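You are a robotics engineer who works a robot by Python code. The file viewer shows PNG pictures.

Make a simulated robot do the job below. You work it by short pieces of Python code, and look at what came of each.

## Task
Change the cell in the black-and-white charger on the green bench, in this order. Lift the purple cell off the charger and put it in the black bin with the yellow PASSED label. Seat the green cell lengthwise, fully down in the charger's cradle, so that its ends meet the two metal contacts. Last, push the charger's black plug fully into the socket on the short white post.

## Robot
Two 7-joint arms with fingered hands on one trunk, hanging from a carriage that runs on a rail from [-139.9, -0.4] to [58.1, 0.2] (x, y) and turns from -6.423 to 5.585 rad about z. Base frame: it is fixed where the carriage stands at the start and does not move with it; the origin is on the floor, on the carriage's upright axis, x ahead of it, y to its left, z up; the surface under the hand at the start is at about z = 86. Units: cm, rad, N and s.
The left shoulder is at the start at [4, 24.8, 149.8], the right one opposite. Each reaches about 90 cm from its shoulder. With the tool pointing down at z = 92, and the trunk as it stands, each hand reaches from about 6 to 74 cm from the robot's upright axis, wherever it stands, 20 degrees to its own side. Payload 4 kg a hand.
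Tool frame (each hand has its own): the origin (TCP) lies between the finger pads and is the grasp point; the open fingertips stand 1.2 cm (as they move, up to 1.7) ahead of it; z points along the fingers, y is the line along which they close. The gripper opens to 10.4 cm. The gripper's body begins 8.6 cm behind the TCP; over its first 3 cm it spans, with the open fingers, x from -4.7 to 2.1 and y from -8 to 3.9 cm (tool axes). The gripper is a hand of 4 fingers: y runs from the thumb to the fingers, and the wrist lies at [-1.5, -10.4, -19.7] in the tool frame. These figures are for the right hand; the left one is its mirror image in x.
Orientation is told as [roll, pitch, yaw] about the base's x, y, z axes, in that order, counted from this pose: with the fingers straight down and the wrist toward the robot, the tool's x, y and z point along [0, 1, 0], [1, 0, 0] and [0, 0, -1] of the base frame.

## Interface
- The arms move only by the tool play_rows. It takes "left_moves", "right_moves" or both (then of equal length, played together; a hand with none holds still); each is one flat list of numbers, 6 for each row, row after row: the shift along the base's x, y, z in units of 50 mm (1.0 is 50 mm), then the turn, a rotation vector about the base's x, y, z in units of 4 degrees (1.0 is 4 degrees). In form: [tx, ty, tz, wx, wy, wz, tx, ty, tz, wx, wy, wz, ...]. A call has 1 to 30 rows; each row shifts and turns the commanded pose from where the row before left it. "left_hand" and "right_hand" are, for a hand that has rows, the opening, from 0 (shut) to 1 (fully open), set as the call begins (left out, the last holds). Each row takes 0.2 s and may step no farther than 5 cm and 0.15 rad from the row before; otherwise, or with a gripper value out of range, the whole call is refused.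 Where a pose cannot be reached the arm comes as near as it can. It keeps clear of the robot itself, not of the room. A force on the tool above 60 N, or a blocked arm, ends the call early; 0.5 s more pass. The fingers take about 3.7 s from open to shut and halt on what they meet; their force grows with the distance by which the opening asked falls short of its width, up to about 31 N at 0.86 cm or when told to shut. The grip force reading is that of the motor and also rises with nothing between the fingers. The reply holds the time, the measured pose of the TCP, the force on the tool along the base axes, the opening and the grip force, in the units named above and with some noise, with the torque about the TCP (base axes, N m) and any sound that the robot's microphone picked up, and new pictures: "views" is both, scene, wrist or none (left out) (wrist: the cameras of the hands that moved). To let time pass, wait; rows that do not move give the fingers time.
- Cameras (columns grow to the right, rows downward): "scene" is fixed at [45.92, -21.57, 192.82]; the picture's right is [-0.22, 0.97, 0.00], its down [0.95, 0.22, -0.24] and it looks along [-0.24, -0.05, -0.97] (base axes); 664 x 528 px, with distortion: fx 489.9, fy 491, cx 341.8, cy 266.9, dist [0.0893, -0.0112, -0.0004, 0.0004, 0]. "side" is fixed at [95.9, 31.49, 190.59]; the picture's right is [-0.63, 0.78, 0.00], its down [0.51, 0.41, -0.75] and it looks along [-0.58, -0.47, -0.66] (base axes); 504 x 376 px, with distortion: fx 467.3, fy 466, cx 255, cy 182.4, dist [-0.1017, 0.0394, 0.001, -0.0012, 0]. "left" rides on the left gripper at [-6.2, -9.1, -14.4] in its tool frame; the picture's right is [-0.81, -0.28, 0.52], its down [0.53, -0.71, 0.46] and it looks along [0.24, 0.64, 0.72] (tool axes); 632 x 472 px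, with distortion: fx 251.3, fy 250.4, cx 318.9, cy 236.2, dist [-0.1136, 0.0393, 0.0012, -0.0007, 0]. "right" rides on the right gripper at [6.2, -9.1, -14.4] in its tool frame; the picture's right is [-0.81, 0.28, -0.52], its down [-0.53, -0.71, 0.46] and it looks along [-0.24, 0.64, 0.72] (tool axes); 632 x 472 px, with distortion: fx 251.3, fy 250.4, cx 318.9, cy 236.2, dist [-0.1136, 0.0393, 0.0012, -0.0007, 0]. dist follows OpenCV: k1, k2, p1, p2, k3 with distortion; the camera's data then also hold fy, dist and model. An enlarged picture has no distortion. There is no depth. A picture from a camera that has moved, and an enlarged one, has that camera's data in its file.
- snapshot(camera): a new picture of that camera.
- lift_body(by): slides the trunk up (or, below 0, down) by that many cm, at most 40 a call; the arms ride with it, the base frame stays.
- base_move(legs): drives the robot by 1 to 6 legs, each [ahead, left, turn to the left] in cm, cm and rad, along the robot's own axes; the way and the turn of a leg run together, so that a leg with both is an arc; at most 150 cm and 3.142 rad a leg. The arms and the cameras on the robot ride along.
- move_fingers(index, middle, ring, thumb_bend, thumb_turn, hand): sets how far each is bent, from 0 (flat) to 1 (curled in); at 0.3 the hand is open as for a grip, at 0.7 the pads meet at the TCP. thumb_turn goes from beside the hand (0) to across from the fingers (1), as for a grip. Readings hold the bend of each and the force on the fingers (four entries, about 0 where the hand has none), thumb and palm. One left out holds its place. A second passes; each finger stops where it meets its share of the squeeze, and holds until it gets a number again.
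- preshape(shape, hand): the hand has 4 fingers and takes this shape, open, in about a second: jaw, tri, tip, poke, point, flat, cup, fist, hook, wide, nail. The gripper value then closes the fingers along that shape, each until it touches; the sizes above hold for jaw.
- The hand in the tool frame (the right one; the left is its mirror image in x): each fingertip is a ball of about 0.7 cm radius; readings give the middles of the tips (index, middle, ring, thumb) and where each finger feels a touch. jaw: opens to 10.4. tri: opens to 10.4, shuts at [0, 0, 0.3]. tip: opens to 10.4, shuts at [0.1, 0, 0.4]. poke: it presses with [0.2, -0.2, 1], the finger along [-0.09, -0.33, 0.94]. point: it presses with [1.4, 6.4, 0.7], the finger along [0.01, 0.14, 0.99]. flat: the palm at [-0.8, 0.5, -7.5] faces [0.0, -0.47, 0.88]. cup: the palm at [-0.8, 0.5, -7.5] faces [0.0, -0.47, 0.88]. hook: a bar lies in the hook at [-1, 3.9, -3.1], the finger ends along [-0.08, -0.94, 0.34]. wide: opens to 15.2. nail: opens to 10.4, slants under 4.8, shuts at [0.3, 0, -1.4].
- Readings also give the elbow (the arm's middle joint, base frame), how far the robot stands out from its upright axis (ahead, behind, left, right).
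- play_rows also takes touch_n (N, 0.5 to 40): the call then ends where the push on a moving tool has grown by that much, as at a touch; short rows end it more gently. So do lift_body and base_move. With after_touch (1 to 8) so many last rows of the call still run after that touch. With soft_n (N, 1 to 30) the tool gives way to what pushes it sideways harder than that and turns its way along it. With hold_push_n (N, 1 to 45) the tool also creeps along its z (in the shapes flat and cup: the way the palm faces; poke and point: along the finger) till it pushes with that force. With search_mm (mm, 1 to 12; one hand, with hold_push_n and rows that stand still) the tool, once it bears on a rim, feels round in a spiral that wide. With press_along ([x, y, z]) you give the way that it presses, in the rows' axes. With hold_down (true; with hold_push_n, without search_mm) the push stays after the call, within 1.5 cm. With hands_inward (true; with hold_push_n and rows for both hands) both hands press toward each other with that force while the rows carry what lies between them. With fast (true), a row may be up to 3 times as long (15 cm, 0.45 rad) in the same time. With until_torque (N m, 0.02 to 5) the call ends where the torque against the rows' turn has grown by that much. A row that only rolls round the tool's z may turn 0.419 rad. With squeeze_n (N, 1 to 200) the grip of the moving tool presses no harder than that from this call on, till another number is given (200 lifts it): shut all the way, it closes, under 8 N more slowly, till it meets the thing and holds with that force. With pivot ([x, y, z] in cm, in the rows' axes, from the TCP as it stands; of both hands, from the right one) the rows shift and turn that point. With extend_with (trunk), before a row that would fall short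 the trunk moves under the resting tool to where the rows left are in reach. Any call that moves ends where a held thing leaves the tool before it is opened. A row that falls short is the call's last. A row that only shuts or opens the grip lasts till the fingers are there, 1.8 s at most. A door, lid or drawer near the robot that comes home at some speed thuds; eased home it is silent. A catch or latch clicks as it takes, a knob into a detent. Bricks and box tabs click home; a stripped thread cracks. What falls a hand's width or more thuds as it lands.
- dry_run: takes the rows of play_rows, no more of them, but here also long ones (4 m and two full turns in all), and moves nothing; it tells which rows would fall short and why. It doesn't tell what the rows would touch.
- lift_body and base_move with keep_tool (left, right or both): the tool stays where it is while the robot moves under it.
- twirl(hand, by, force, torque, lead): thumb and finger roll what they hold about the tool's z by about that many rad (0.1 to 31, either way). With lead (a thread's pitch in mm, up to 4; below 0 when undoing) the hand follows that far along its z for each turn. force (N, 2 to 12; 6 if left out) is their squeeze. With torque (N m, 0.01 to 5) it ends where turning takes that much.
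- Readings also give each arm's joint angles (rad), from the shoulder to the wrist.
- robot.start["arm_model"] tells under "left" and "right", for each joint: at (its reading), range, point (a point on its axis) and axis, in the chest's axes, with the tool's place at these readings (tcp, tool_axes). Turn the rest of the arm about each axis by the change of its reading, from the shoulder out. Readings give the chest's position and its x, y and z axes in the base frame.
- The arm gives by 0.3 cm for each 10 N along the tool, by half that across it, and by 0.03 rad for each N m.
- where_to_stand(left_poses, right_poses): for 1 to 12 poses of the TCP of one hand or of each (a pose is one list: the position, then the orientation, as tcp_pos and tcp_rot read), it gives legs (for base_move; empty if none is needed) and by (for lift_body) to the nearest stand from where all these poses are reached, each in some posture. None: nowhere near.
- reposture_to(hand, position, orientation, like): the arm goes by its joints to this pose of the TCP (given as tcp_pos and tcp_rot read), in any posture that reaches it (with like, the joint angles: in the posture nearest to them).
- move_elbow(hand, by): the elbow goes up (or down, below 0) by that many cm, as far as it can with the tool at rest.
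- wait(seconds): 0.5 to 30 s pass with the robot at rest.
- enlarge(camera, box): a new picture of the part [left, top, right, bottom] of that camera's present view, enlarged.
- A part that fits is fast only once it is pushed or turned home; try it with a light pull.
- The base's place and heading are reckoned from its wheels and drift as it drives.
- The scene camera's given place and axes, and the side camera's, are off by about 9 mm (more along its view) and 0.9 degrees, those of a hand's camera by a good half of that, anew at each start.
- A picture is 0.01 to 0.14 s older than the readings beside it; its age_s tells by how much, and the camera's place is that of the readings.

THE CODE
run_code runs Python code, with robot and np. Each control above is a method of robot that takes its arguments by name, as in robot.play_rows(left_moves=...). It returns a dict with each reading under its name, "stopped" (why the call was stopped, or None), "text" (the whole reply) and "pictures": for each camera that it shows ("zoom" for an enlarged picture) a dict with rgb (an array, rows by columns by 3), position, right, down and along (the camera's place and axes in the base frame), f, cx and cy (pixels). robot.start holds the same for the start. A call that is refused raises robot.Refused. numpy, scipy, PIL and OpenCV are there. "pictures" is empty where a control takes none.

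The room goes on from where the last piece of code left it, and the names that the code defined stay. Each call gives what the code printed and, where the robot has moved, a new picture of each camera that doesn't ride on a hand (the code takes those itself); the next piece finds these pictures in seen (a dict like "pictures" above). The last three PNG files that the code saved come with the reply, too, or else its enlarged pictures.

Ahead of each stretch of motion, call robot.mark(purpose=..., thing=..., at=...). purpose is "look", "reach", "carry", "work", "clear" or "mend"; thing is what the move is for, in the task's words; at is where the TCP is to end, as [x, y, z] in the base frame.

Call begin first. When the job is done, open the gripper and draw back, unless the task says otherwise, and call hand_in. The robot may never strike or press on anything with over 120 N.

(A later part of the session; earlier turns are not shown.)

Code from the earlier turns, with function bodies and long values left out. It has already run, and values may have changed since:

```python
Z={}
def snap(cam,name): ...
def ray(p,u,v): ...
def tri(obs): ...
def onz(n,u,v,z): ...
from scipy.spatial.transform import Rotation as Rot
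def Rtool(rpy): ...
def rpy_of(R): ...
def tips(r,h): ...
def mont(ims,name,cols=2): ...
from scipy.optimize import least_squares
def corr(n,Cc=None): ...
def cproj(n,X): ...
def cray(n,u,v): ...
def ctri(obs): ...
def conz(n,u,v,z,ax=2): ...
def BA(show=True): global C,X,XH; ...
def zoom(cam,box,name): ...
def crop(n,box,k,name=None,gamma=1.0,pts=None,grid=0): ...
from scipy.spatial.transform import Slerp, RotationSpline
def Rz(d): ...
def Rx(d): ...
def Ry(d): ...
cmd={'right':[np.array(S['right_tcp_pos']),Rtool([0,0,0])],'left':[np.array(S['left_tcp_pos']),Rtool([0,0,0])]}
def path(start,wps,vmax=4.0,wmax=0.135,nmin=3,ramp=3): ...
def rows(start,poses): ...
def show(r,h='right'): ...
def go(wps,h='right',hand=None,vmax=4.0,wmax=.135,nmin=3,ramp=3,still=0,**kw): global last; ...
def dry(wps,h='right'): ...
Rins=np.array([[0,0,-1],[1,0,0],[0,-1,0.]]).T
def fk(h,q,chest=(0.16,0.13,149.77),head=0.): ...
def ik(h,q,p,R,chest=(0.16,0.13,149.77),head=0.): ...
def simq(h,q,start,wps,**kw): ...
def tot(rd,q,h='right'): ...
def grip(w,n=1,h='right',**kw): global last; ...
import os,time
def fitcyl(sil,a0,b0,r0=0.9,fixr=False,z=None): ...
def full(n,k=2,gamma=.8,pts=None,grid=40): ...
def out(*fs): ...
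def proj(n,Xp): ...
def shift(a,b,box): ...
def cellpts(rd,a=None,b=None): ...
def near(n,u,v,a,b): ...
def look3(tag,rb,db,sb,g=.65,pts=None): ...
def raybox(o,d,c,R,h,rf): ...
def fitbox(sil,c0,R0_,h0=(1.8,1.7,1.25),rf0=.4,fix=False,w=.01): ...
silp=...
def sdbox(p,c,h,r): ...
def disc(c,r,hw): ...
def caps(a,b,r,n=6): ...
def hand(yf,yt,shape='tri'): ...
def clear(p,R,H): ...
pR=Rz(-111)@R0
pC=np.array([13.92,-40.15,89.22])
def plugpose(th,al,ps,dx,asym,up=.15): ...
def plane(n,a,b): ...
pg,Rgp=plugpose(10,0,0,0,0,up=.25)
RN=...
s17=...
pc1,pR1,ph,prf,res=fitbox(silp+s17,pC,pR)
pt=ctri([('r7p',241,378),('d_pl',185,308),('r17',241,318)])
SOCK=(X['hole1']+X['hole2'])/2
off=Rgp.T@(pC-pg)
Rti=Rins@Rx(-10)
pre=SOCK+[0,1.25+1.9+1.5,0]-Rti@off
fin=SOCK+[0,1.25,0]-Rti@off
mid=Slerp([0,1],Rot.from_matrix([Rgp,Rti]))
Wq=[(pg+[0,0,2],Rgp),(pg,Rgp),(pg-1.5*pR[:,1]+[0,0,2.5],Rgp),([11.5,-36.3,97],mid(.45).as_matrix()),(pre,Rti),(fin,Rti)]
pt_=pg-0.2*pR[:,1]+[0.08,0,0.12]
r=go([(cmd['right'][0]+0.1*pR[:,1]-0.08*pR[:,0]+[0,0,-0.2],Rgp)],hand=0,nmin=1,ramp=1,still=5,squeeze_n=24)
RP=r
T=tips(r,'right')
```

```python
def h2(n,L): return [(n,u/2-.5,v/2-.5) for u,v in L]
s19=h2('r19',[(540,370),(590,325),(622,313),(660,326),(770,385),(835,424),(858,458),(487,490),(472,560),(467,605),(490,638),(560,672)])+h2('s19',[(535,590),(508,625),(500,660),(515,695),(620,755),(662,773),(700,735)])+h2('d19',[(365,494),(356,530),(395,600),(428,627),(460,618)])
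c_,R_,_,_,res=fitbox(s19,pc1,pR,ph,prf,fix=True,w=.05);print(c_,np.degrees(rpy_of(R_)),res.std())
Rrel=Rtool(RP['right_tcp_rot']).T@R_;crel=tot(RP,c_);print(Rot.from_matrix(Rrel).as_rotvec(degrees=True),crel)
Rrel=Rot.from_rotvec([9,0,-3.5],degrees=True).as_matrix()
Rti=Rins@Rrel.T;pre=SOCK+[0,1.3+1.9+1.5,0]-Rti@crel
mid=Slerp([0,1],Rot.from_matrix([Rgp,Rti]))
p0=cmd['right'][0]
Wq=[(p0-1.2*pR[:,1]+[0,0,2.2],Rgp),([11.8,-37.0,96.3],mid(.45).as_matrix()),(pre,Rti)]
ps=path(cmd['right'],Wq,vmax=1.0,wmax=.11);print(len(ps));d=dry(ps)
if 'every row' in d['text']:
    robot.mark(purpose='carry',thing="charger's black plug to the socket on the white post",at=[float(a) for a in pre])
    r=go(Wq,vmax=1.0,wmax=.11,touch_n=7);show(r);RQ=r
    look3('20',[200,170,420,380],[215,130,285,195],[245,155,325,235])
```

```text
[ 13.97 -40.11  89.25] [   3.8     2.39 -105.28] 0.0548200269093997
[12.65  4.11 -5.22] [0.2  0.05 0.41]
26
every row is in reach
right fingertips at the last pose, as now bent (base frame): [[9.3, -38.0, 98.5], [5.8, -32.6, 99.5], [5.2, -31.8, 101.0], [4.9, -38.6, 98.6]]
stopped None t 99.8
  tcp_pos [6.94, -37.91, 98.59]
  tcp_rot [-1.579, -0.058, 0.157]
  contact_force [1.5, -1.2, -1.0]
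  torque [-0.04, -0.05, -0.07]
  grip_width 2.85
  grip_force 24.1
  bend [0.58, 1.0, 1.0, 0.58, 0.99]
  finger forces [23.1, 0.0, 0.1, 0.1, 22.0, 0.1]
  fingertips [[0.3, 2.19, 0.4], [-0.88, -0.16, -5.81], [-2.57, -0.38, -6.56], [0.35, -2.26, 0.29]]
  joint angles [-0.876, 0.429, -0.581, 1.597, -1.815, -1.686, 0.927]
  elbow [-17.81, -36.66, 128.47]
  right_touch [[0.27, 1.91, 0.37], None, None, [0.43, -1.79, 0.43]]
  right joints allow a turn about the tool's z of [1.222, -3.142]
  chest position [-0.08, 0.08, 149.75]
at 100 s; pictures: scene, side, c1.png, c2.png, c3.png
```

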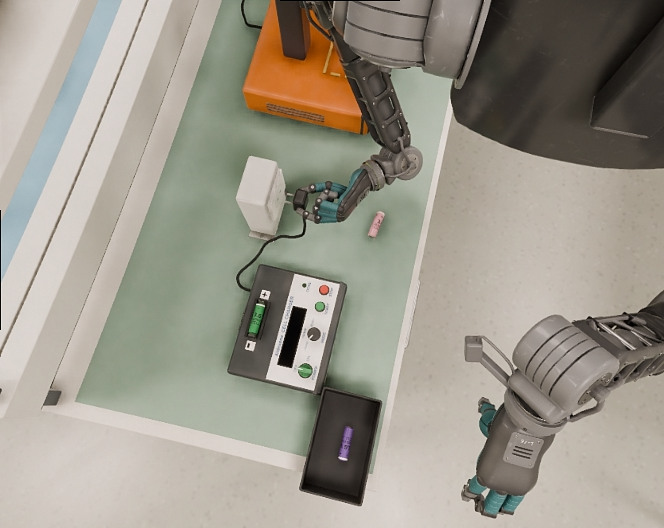

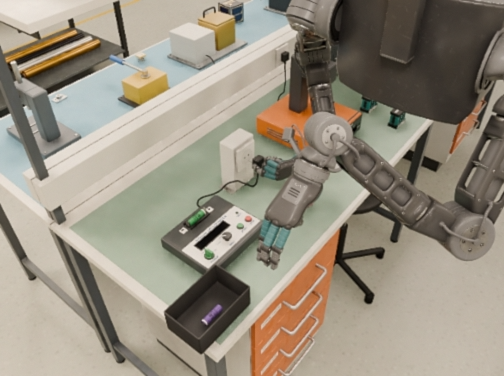

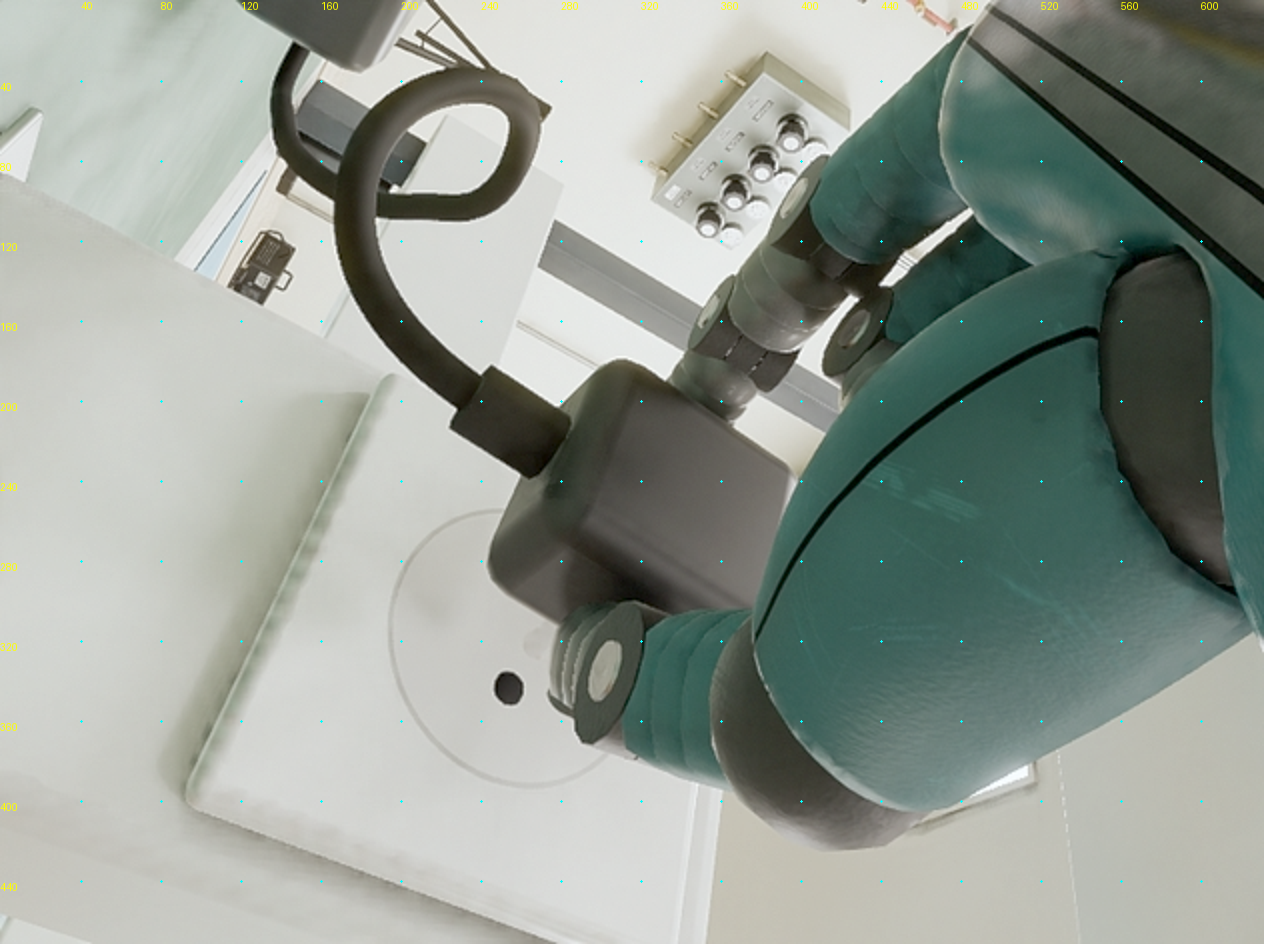

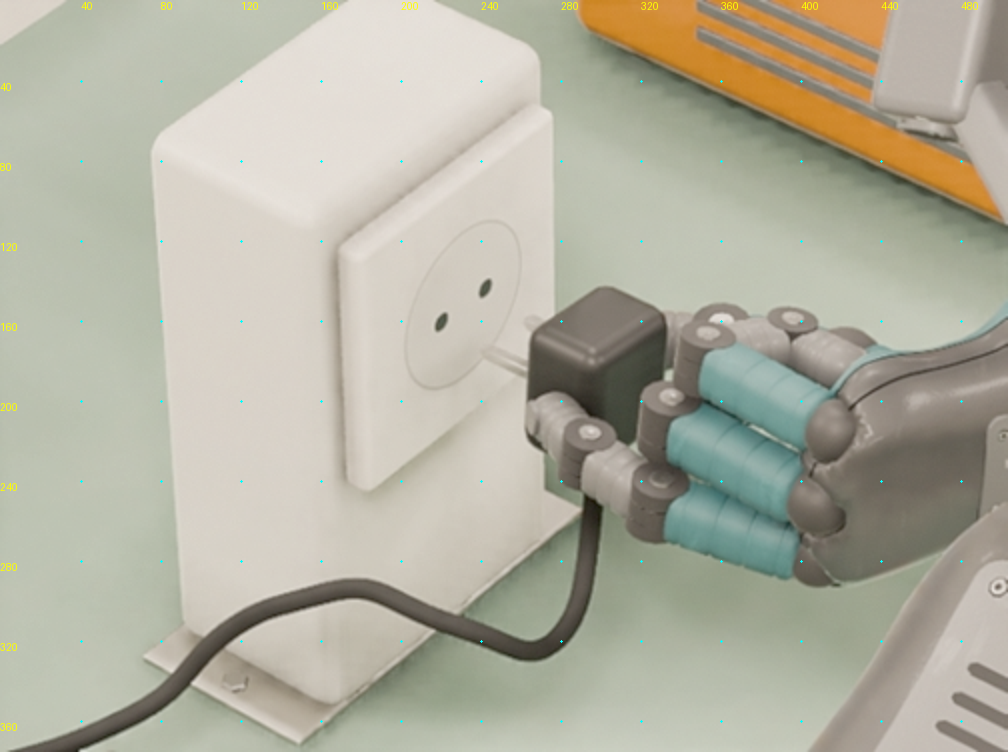

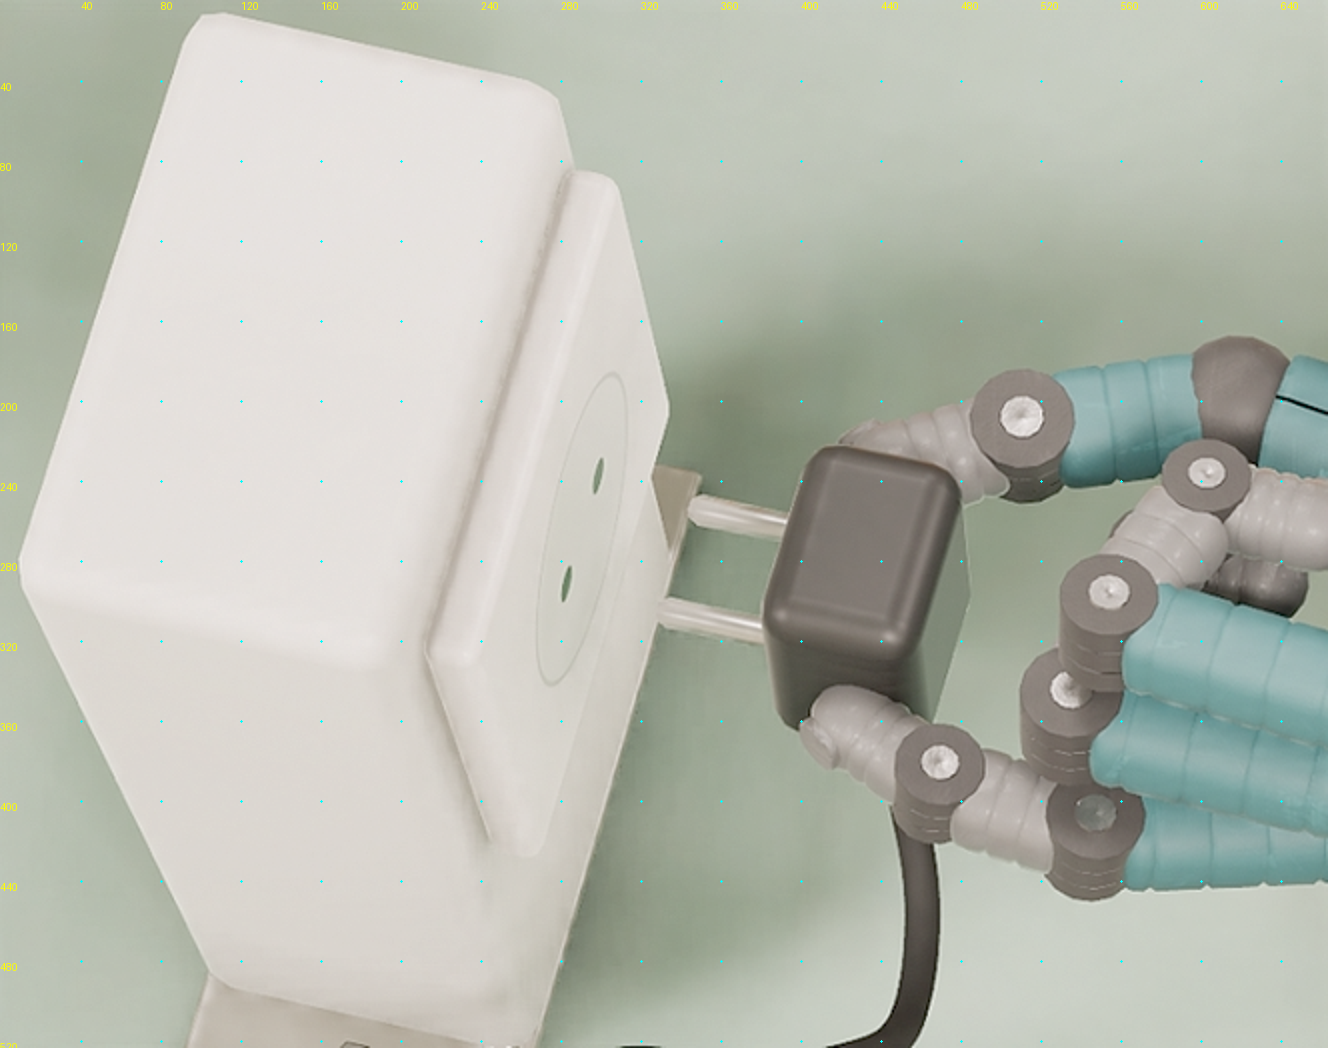

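```python
def cropc(n,box,k,lo,hi,grid=10,pts=None):
    keep=Z[n]['rgb'];Z[n]['rgb']=(np.clip((keep.astype(float)-lo)/(hi-lo),0,1)*255).astype(np.uint8)
    im=crop(n,box,k,None,1,pts=pts,grid=grid);Z[n]['rgb']=keep;return im
cropc('s20',(265,205,500,375),6,20,230).save('c1.png');cropc('d20',(205,130,345,235),9,40,230).save('c2.png');cropc('r20',(225,280,315,365),10,150,235).save('c3.png')
```

```text
at 100 s; pictures: c1.png, c2.png, c3.png
```

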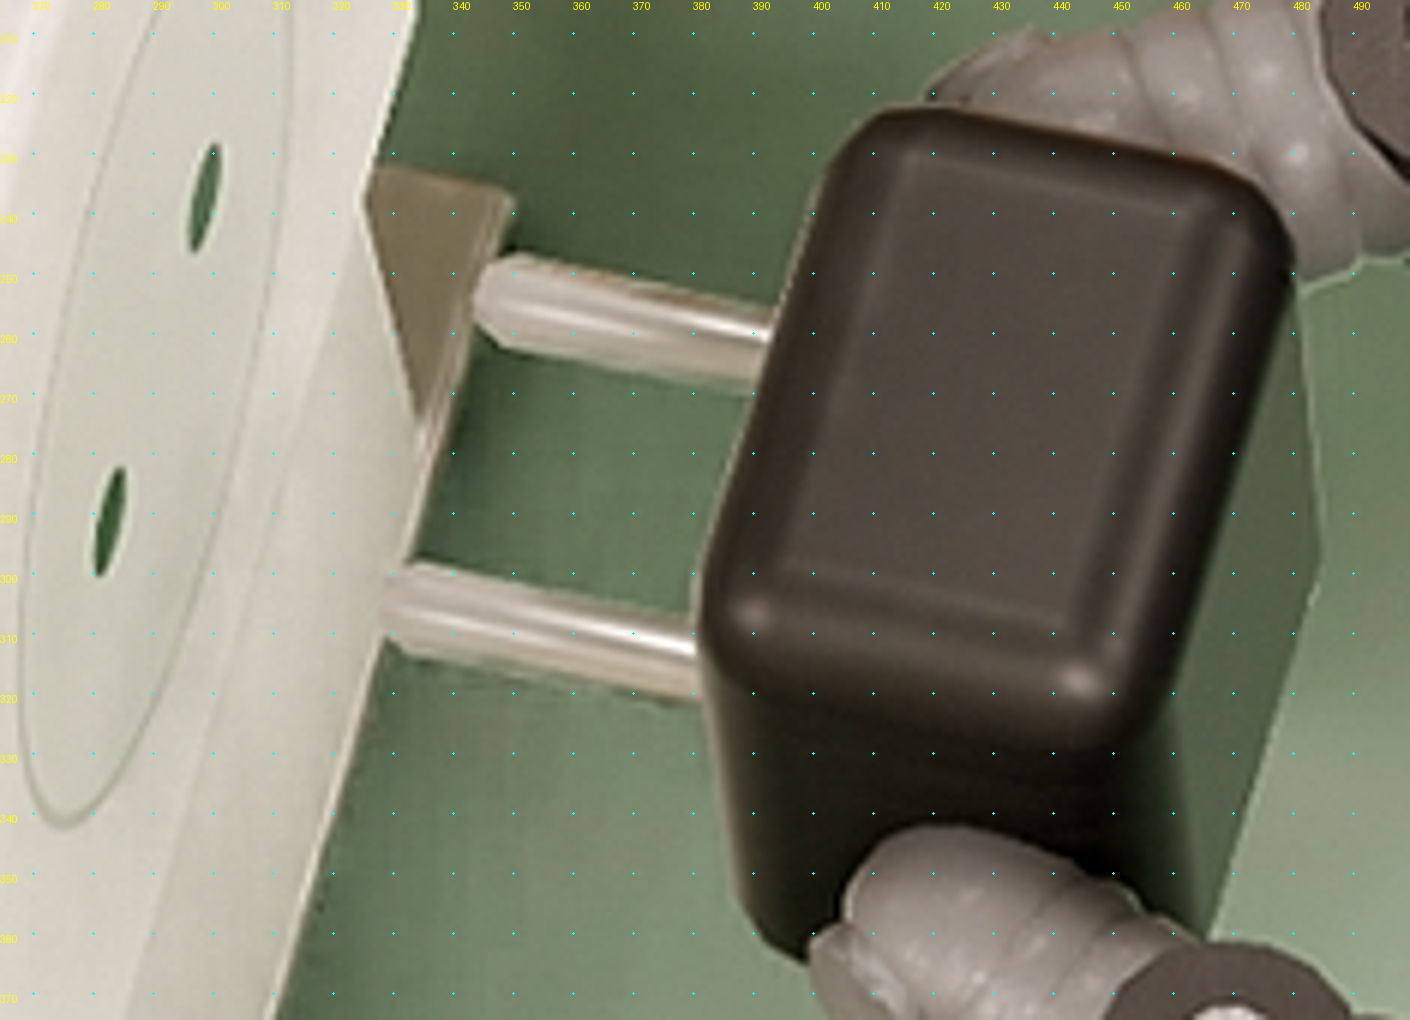

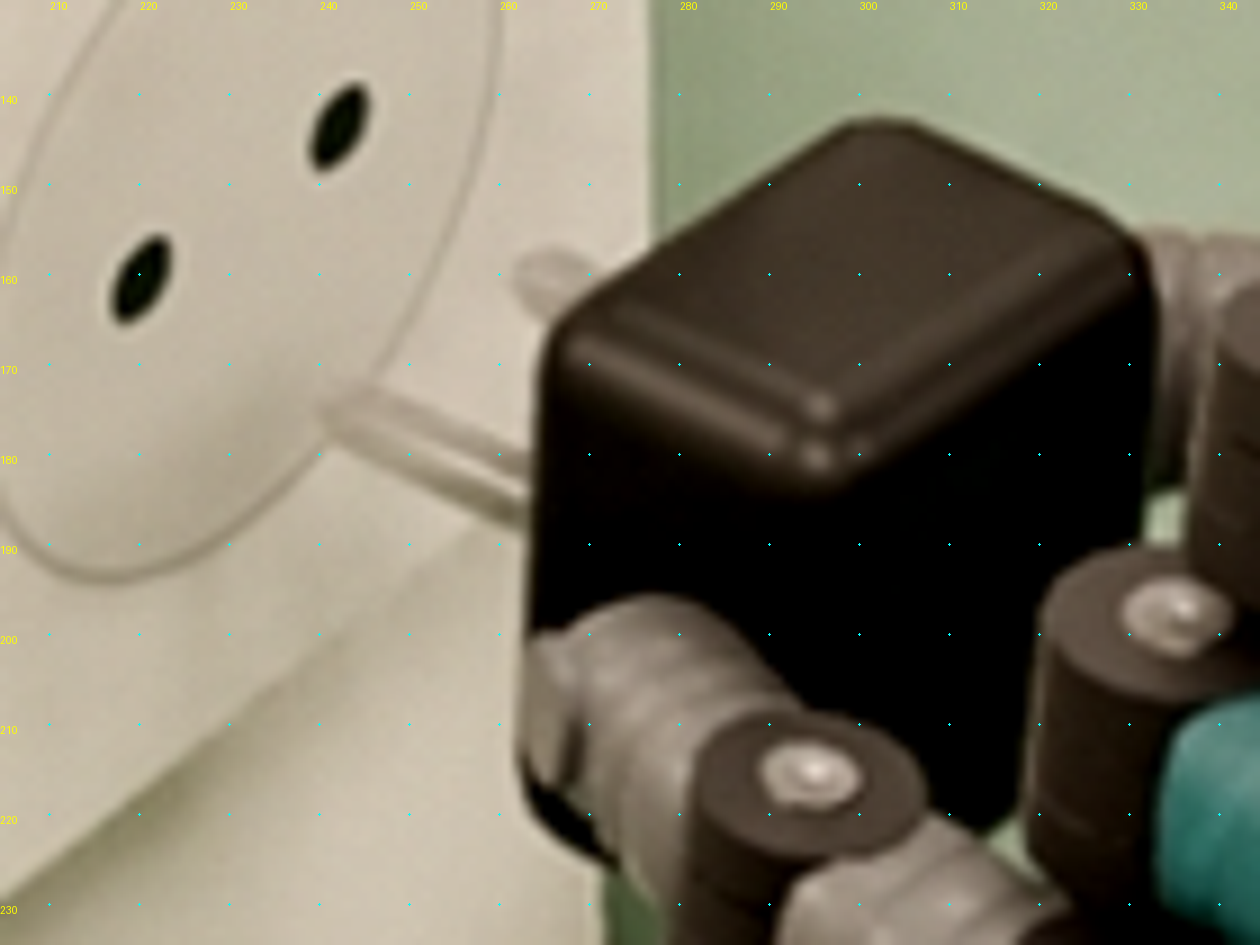

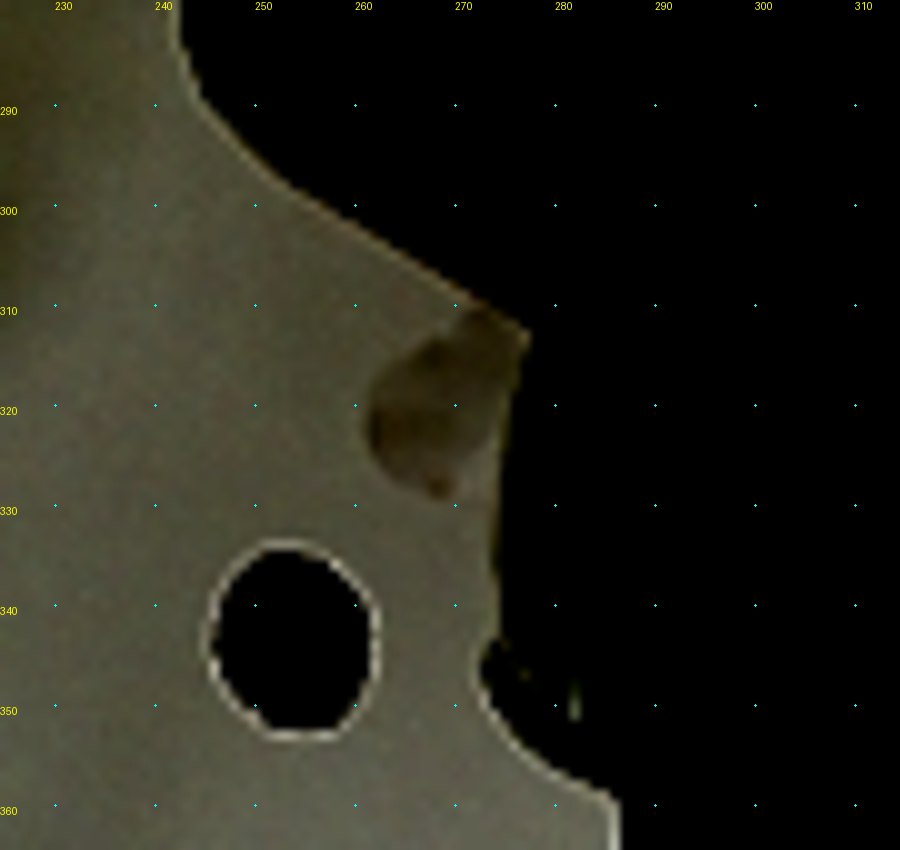

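```python
H1=SOCK+[.95,0,0];H2=SOCK-[.95,0,0]
def fitplug(sil,tipobs,axobs,offs,c0,R0_):
    def o_(n,u,v): return cray(n,u+offs[n][0],v+offs[n][1])
    rs=[o_(*s) for s in sil];ts=[(k,o_(n,u,v)) for k,n,u,v in tipobs];xs=[(k,o_(n,u,v)) for k,n,u,v in axobs]
    def f(x):
        R=Rot.from_rotvec(x[3:6]).as_matrix()@R0_;c=x[:3]
        e=[raybox(o,d,c,R,x[6:9],x[9]) for o,d in rs]
        for k,(o,d) in ts:
            q=c+R@[0,.95*k,x[10]]-o;e+=list(2*(q-d*(q@d)))
        for k,(o,d) in xs:
            n=np.cross(R[:,2],d);e.append(2*(c+R@[0,.95*k,0]-o)@n/np.linalg.norm(n))
        return e+list((x[6:]-np.r_[ph,prf,3.0])*.3)
    s=least_squares(f,np.r_[c0,0,0,0,ph,prf,3.0]);x=s.x
    sd=np.sqrt(np.diag(np.linalg.inv(s.jac.T@s.jac)))*np.std(s.fun)
    R=Rot.from_rotvec(x[3:6]).as_matrix()@R0_
    print('c',x[:3],'rot err deg',Rot.from_matrix(R@Rins.T).as_rotvec(degrees=True),'sd',sd[:3],np.degrees(sd[3:6]),'dims',x[6:],'rms',np.std(s.fun))
    print('tips - holes',x[:3]+R@[0,.95,x[10]+.24]-H1,x[:3]+R@[0,-.95,x[10]+.24]-H2)
    return x[:3],R,x[6:]
offs={'s20':(cproj('s20',H1)+cproj('s20',H2)-[282.7,291.3]-[298.6,237.3])/2,'d20':(cproj('d20',H1)+cproj('d20',H2)-[220.1,160.5]-[242.2,143.6])/2,'r20':cproj('r20',H2)-[253.8,343.5]};print(offs)
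def hk(n,box,k,L): return [(n,box[0]+u/k-.5,box[1]+v/k-.5) for u,v in L]
sil=hk('s20',(265,205),6,[(890,111),(960,108),(1180,156),(1260,195),(1298,270),(1322,550),(1290,680),(1215,925),(785,958),(740,890),(700,640),(712,540),(815,190)])+hk('d20',(205,130),9,[(880,116),(960,142),(1090,202),(1150,262),(1158,330),(1143,530),(820,135),(620,268),(545,345),(528,580),(530,805),(600,860),(1000,822)])+h2('r20',[(575,390),(620,359),(660,376),(775,455),(510,485),(488,560),(503,594),(545,618)])
tipobs=[(-1,'s20',351,254.5),(1,'s20',335.3,305.7),(-1,'d20',265.7,161.3),(1,'d20',244,176),(-1,'r20',268.3,321.7)]
axobs=[(-1,'s20',391,262.8),(1,'s20',379,314.5),(1,'d20',262,184.2)]
cP,RPl,dims=fitplug(sil,tipobs,axobs,offs,SOCK+[0,4.7,0],Rins)
print(ctri([o[1:] for o in tipobs if o[0]==1]),ctri([o[1:] for o in tipobs if o[0]==-1]))
print(ctri([('s20',282.7,291.3),('d20',220.1,160.5)]),ctri([('s20',298.6,237.3),('d20',242.2,143.6)]))
print('tips in plug',(tips(RQ,'right')[[0,3]]-cP)@RPl)
```

```text
{'s20': array([1.12, 0.26]), 'd20': array([1.01, 0.53]), 'r20': array([ 3.13, -3.06])}
c [  7.23 -38.34  98.31] rot err deg [ 0.88 -5.06  0.18] sd [0.01 0.01 0.01] [0.22 0.32 0.19] dims [2.   1.8  1.29 0.63 2.96] rms 0.02418442414779036
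tips - holes [ 0.02  1.46 -0.2 ] [ 0.03  1.45 -0.37]
(array([  8.18, -41.35,  98.34]), [0.02, 0.02]) (array([  6.25, -41.39,  98.13]), [0.04, 0.03, 0.06])
(array([  8.19, -43.03,  98.58]), [0.01, 0.01]) (array([  6.29, -43.03,  98.58]), [0.01, 0.01])
tips in plug [[ 0.07  1.95 -0.37]
 [-0.02 -2.46  0.2 ]]
at 100 s; pictures: none, as the robot has not moved
```

```python
robot.mark(purpose='work',thing="push the black plug fully into the socket",at=[6.9,-41.3,98.8])
def replan(rd,c,R,gap):
    pm=np.array(rd['right_tcp_pos']);dR=Rins@R.T
    ct=SOCK+[0,3.2+gap,0]
    return cmd['right'][0]+(ct+dR@(pm-c)-pm),dR@cmd['right'][1]
w=replan(RQ,cP,RPl,0.4);print(w[0],cmd['right'][0])
r=go([w],vmax=0.4,wmax=.04,touch_n=4);show(r);RR=r
zoom('right',[200,170,420,380],'r21');zoom('side',[215,130,285,195],'d21');zoom('scene',[245,155,325,235],'s21')
for f in 'rds': os.remove(f+'21.png')
cropc('s21',(245,195,480,365),6,20,230).save('c1.png');cropc('d21',(195,120,335,225),9,40,230).save('c2.png');mont([cropc('r21',(225,280,315,365),10,120,235),cropc('r21',(200,160,420,372),4,0,235,20)],'c3.png')
```

```text
[  7.09 -38.95  98.99] [  7.08 -37.9   98.74]
stopped None t 101.7
  tcp_pos [6.95, -38.94, 98.73]
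  tcp_rot [-1.574, 0.028, 0.148]
  contact_force [0.4, -0.7, -1.5]
  torque [-0.01, -0.05, -0.04]
  grip_width 2.71
  grip_force 23.6
  bend [0.58, 1.0, 1.0, 0.58, 0.99]
  finger forces [23.9, 0.0, 0.1, 0.1, 22.8, 0.0]
  fingertips [[-0.14, 2.17, 0.38], [-0.88, -0.16, -5.81], [-2.57, -0.38, -6.56], [0.35, -2.26, 0.29]]
  joint angles [-0.911, 0.461, -0.559, 1.656, -1.765, -1.637, 0.848]
  elbow [-17.9, -37.71, 129.37]
  right_touch [[-0.02, 1.88, 0.25], None, None, [0.43, -1.77, 0.39]]
  right joints allow a turn about the tool's z of [1.396, -3.142]
  chest position [-0.08, 0.07, 149.75]
at 102 s; pictures: scene, side, c1.png, c2.png, c3.png
```

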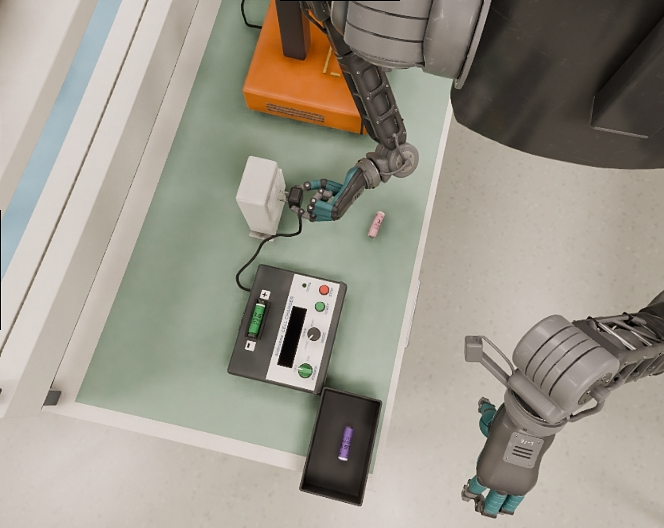

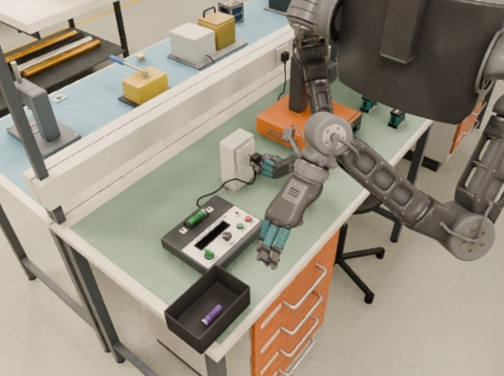

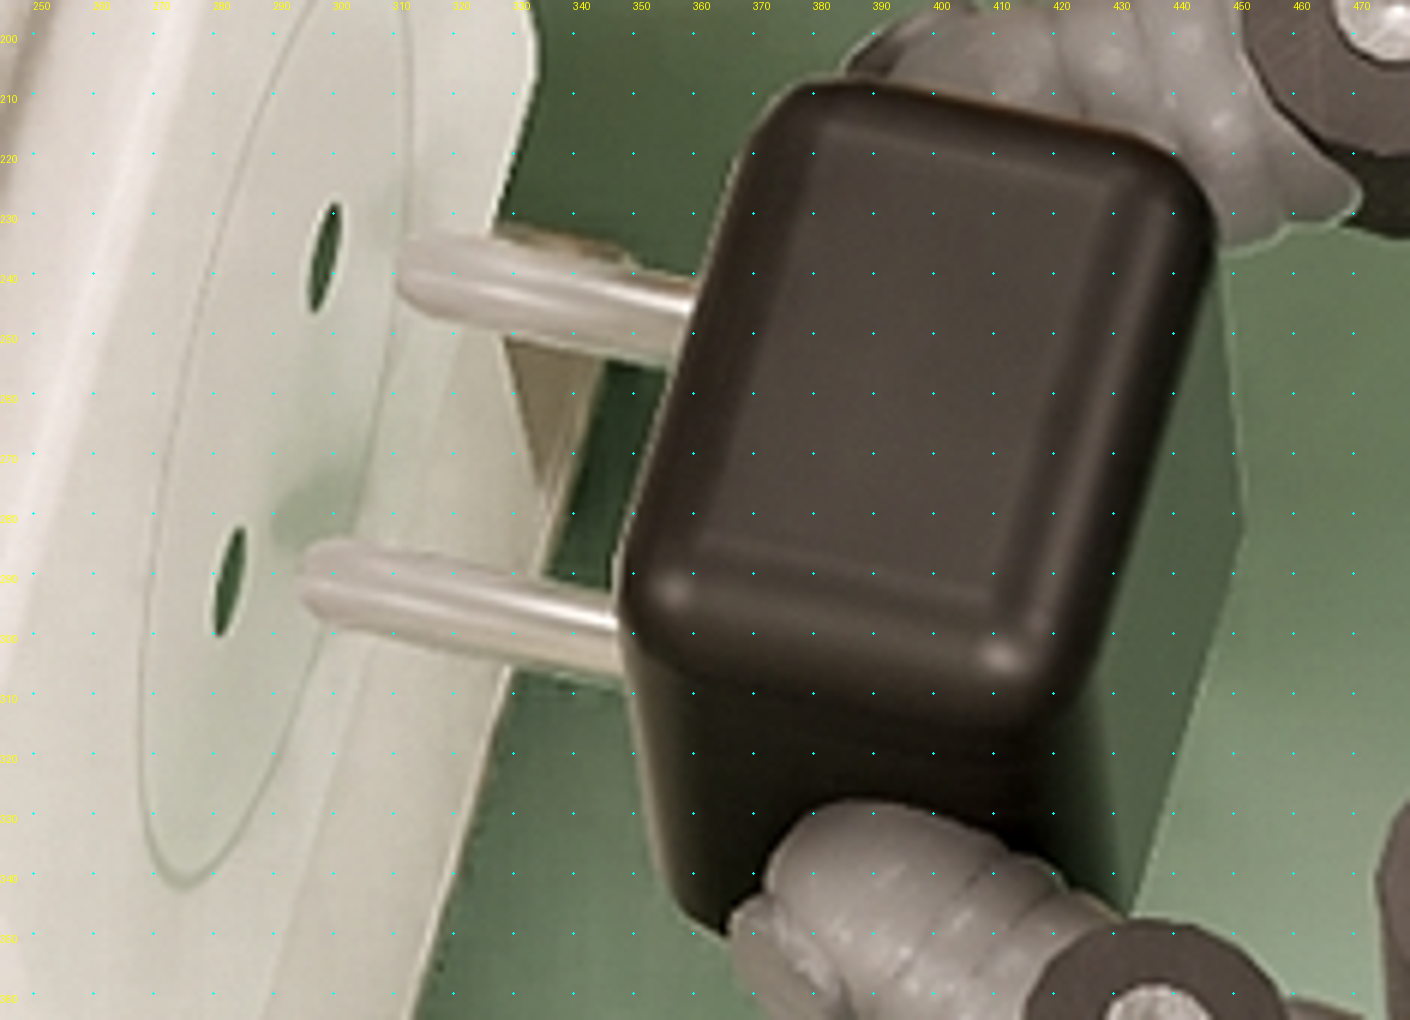

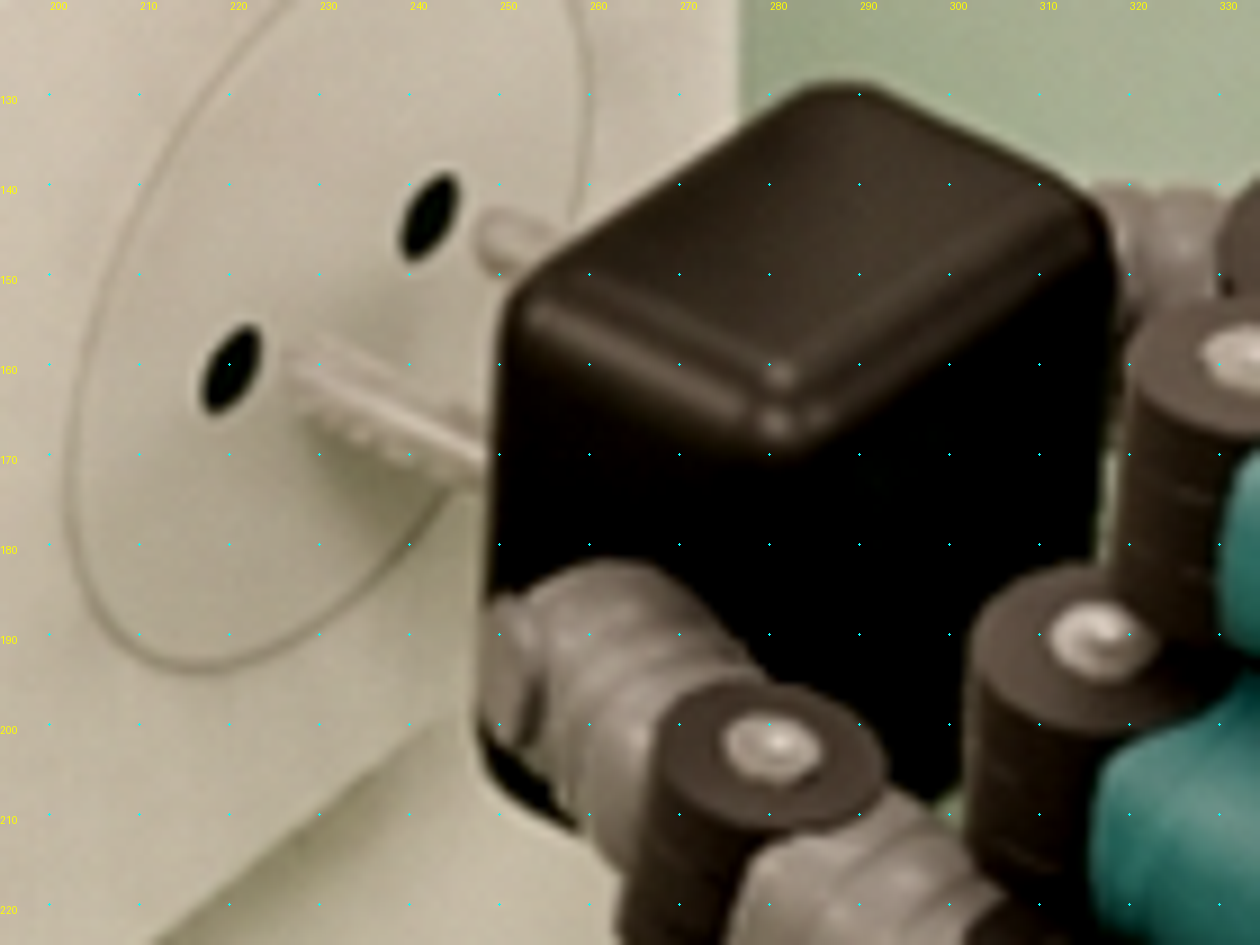

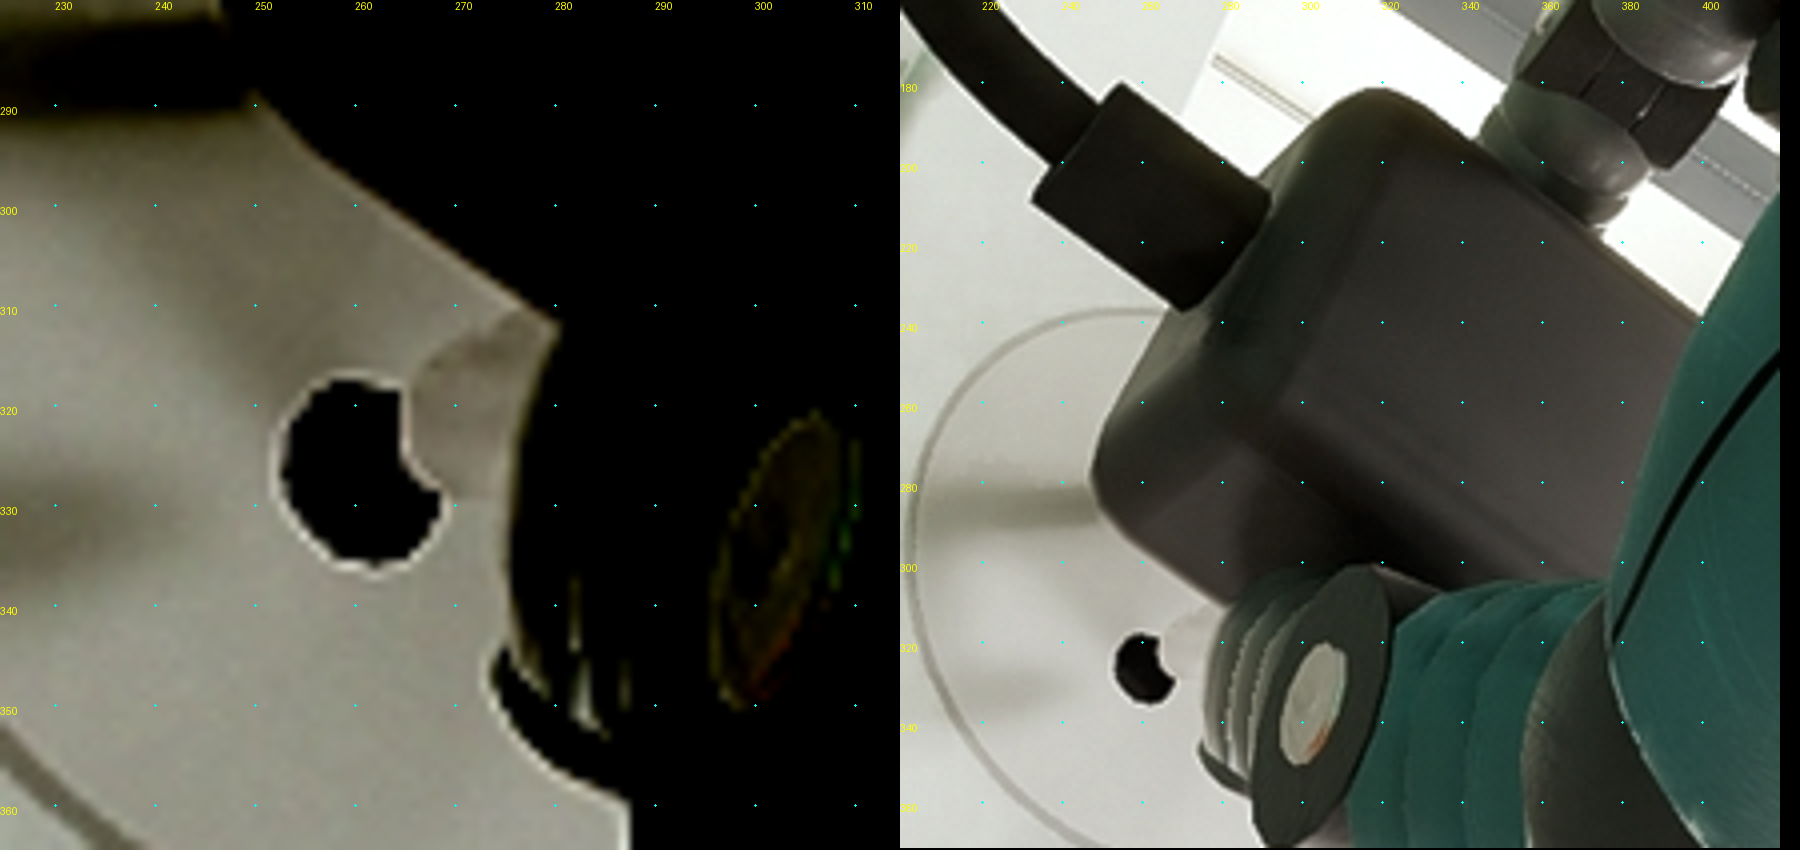

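```python
offs.update({'s21':offs['s20'],'d21':offs['d20'],'r21':cproj('r21',H2)-[260.8,326.7]})
sil=hk('s21',(245,195),6,[(810,82),(880,80),(1100,125),(1180,168),(1218,240),(1245,520),(1205,690),(1140,890),(705,930),(662,870),(618,610),(632,505),(735,165)])+hk('d21',(195,120),9,[(840,79),(920,105),(1050,168),(1108,225),(1118,290),(1100,530),(780,102),(580,235),(502,315),(490,560),(488,775),(565,828),(955,795)])+hk('r21',(200,160),4,[(372,163),(475,86),(540,114),(770,290),(245,345),(190,475),(215,525),(300,587)])
tipobs=[(-1,'s21',318,239.8),(1,'s21',301.5,291.5),(-1,'d21',251.2,146.5),(1,'d21',229.7,161.8),(-1,'r21',272.3,321.5)]
axobs=[(-1,'s21',357,248),(1,'s21',346,300.3),(1,'d21',247,169.8)]
cP,RPl,dims=fitplug(sil,tipobs,axobs,offs,SOCK+[0,3.6,0],Rins)
```

```text
c [  7.17 -39.39  98.72] rot err deg [ 0.27 -4.92  0.37] sd [0.01 0.01 0.01] [0.19 0.27 0.17] dims [2.   1.78 1.29 0.6  2.96] rms 0.021108071250858774
tips - holes [-0.03  0.41  0.25] [-0.02  0.4   0.09]
at 102 s; pictures: none, as the robot has not moved
```

```python
w=replan(RR,cP,RPl,0.25);print(w[0],cmd['right'][0])
r=go([w],vmax=0.4,wmax=.04,touch_n=4);show(r);RS=r
def look_ins(t):
    zoom('right',[200,170,420,380],'r'+t);zoom('side',[215,130,285,195],'d'+t);zoom('scene',[245,155,325,235],'s'+t)
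    for f in 'rds': os.remove(f+t+'.png')
    cropc('s'+t,(245,195,480,365),6,20,230).save('c1.png');cropc('d'+t,(195,120,335,225),9,40,230).save('c2.png');mont([cropc('r'+t,(225,280,315,365),10,120,235),cropc('r'+t,(200,160,420,372),4,0,235,20)],'c3.png')
look_ins('22')
```

```text
[  7.14 -39.1   98.83] [  7.09 -38.95  98.99]
stopped None t 103.4
  tcp_pos [7.13, -39.31, 98.83]
  tcp_rot [-1.567, 0.117, 0.151]
  contact_force [1.8, -0.7, -1.5]
  torque [-0.06, -0.05, -0.02]
  grip_width 2.7
  grip_force 24.2
  bend [0.58, 1.0, 1.0, 0.58, 1.0]
  finger forces [24.8, 0.0, 0.1, 0.0, 23.6, 0.0]
  fingertips [[-0.14, 2.17, 0.38], [-0.88, -0.16, -5.81], [-2.57, -0.38, -6.56], [0.01, -2.22, 0.27]]
  joint angles [-0.93, 0.475, -0.55, 1.7, -1.723, -1.59, 0.763]
  elbow [-18.29, -38.31, 130.01]
  right_touch [[0.01, 1.97, 0.35], None, None, [0.0, -1.82, 0.3]]
  right joints allow a turn about the tool's z of [1.396, -3.142]
  chest position [-0.08, 0.07, 149.75]
at 103 s; pictures: scene, side, c1.png, c2.png, c3.png
```

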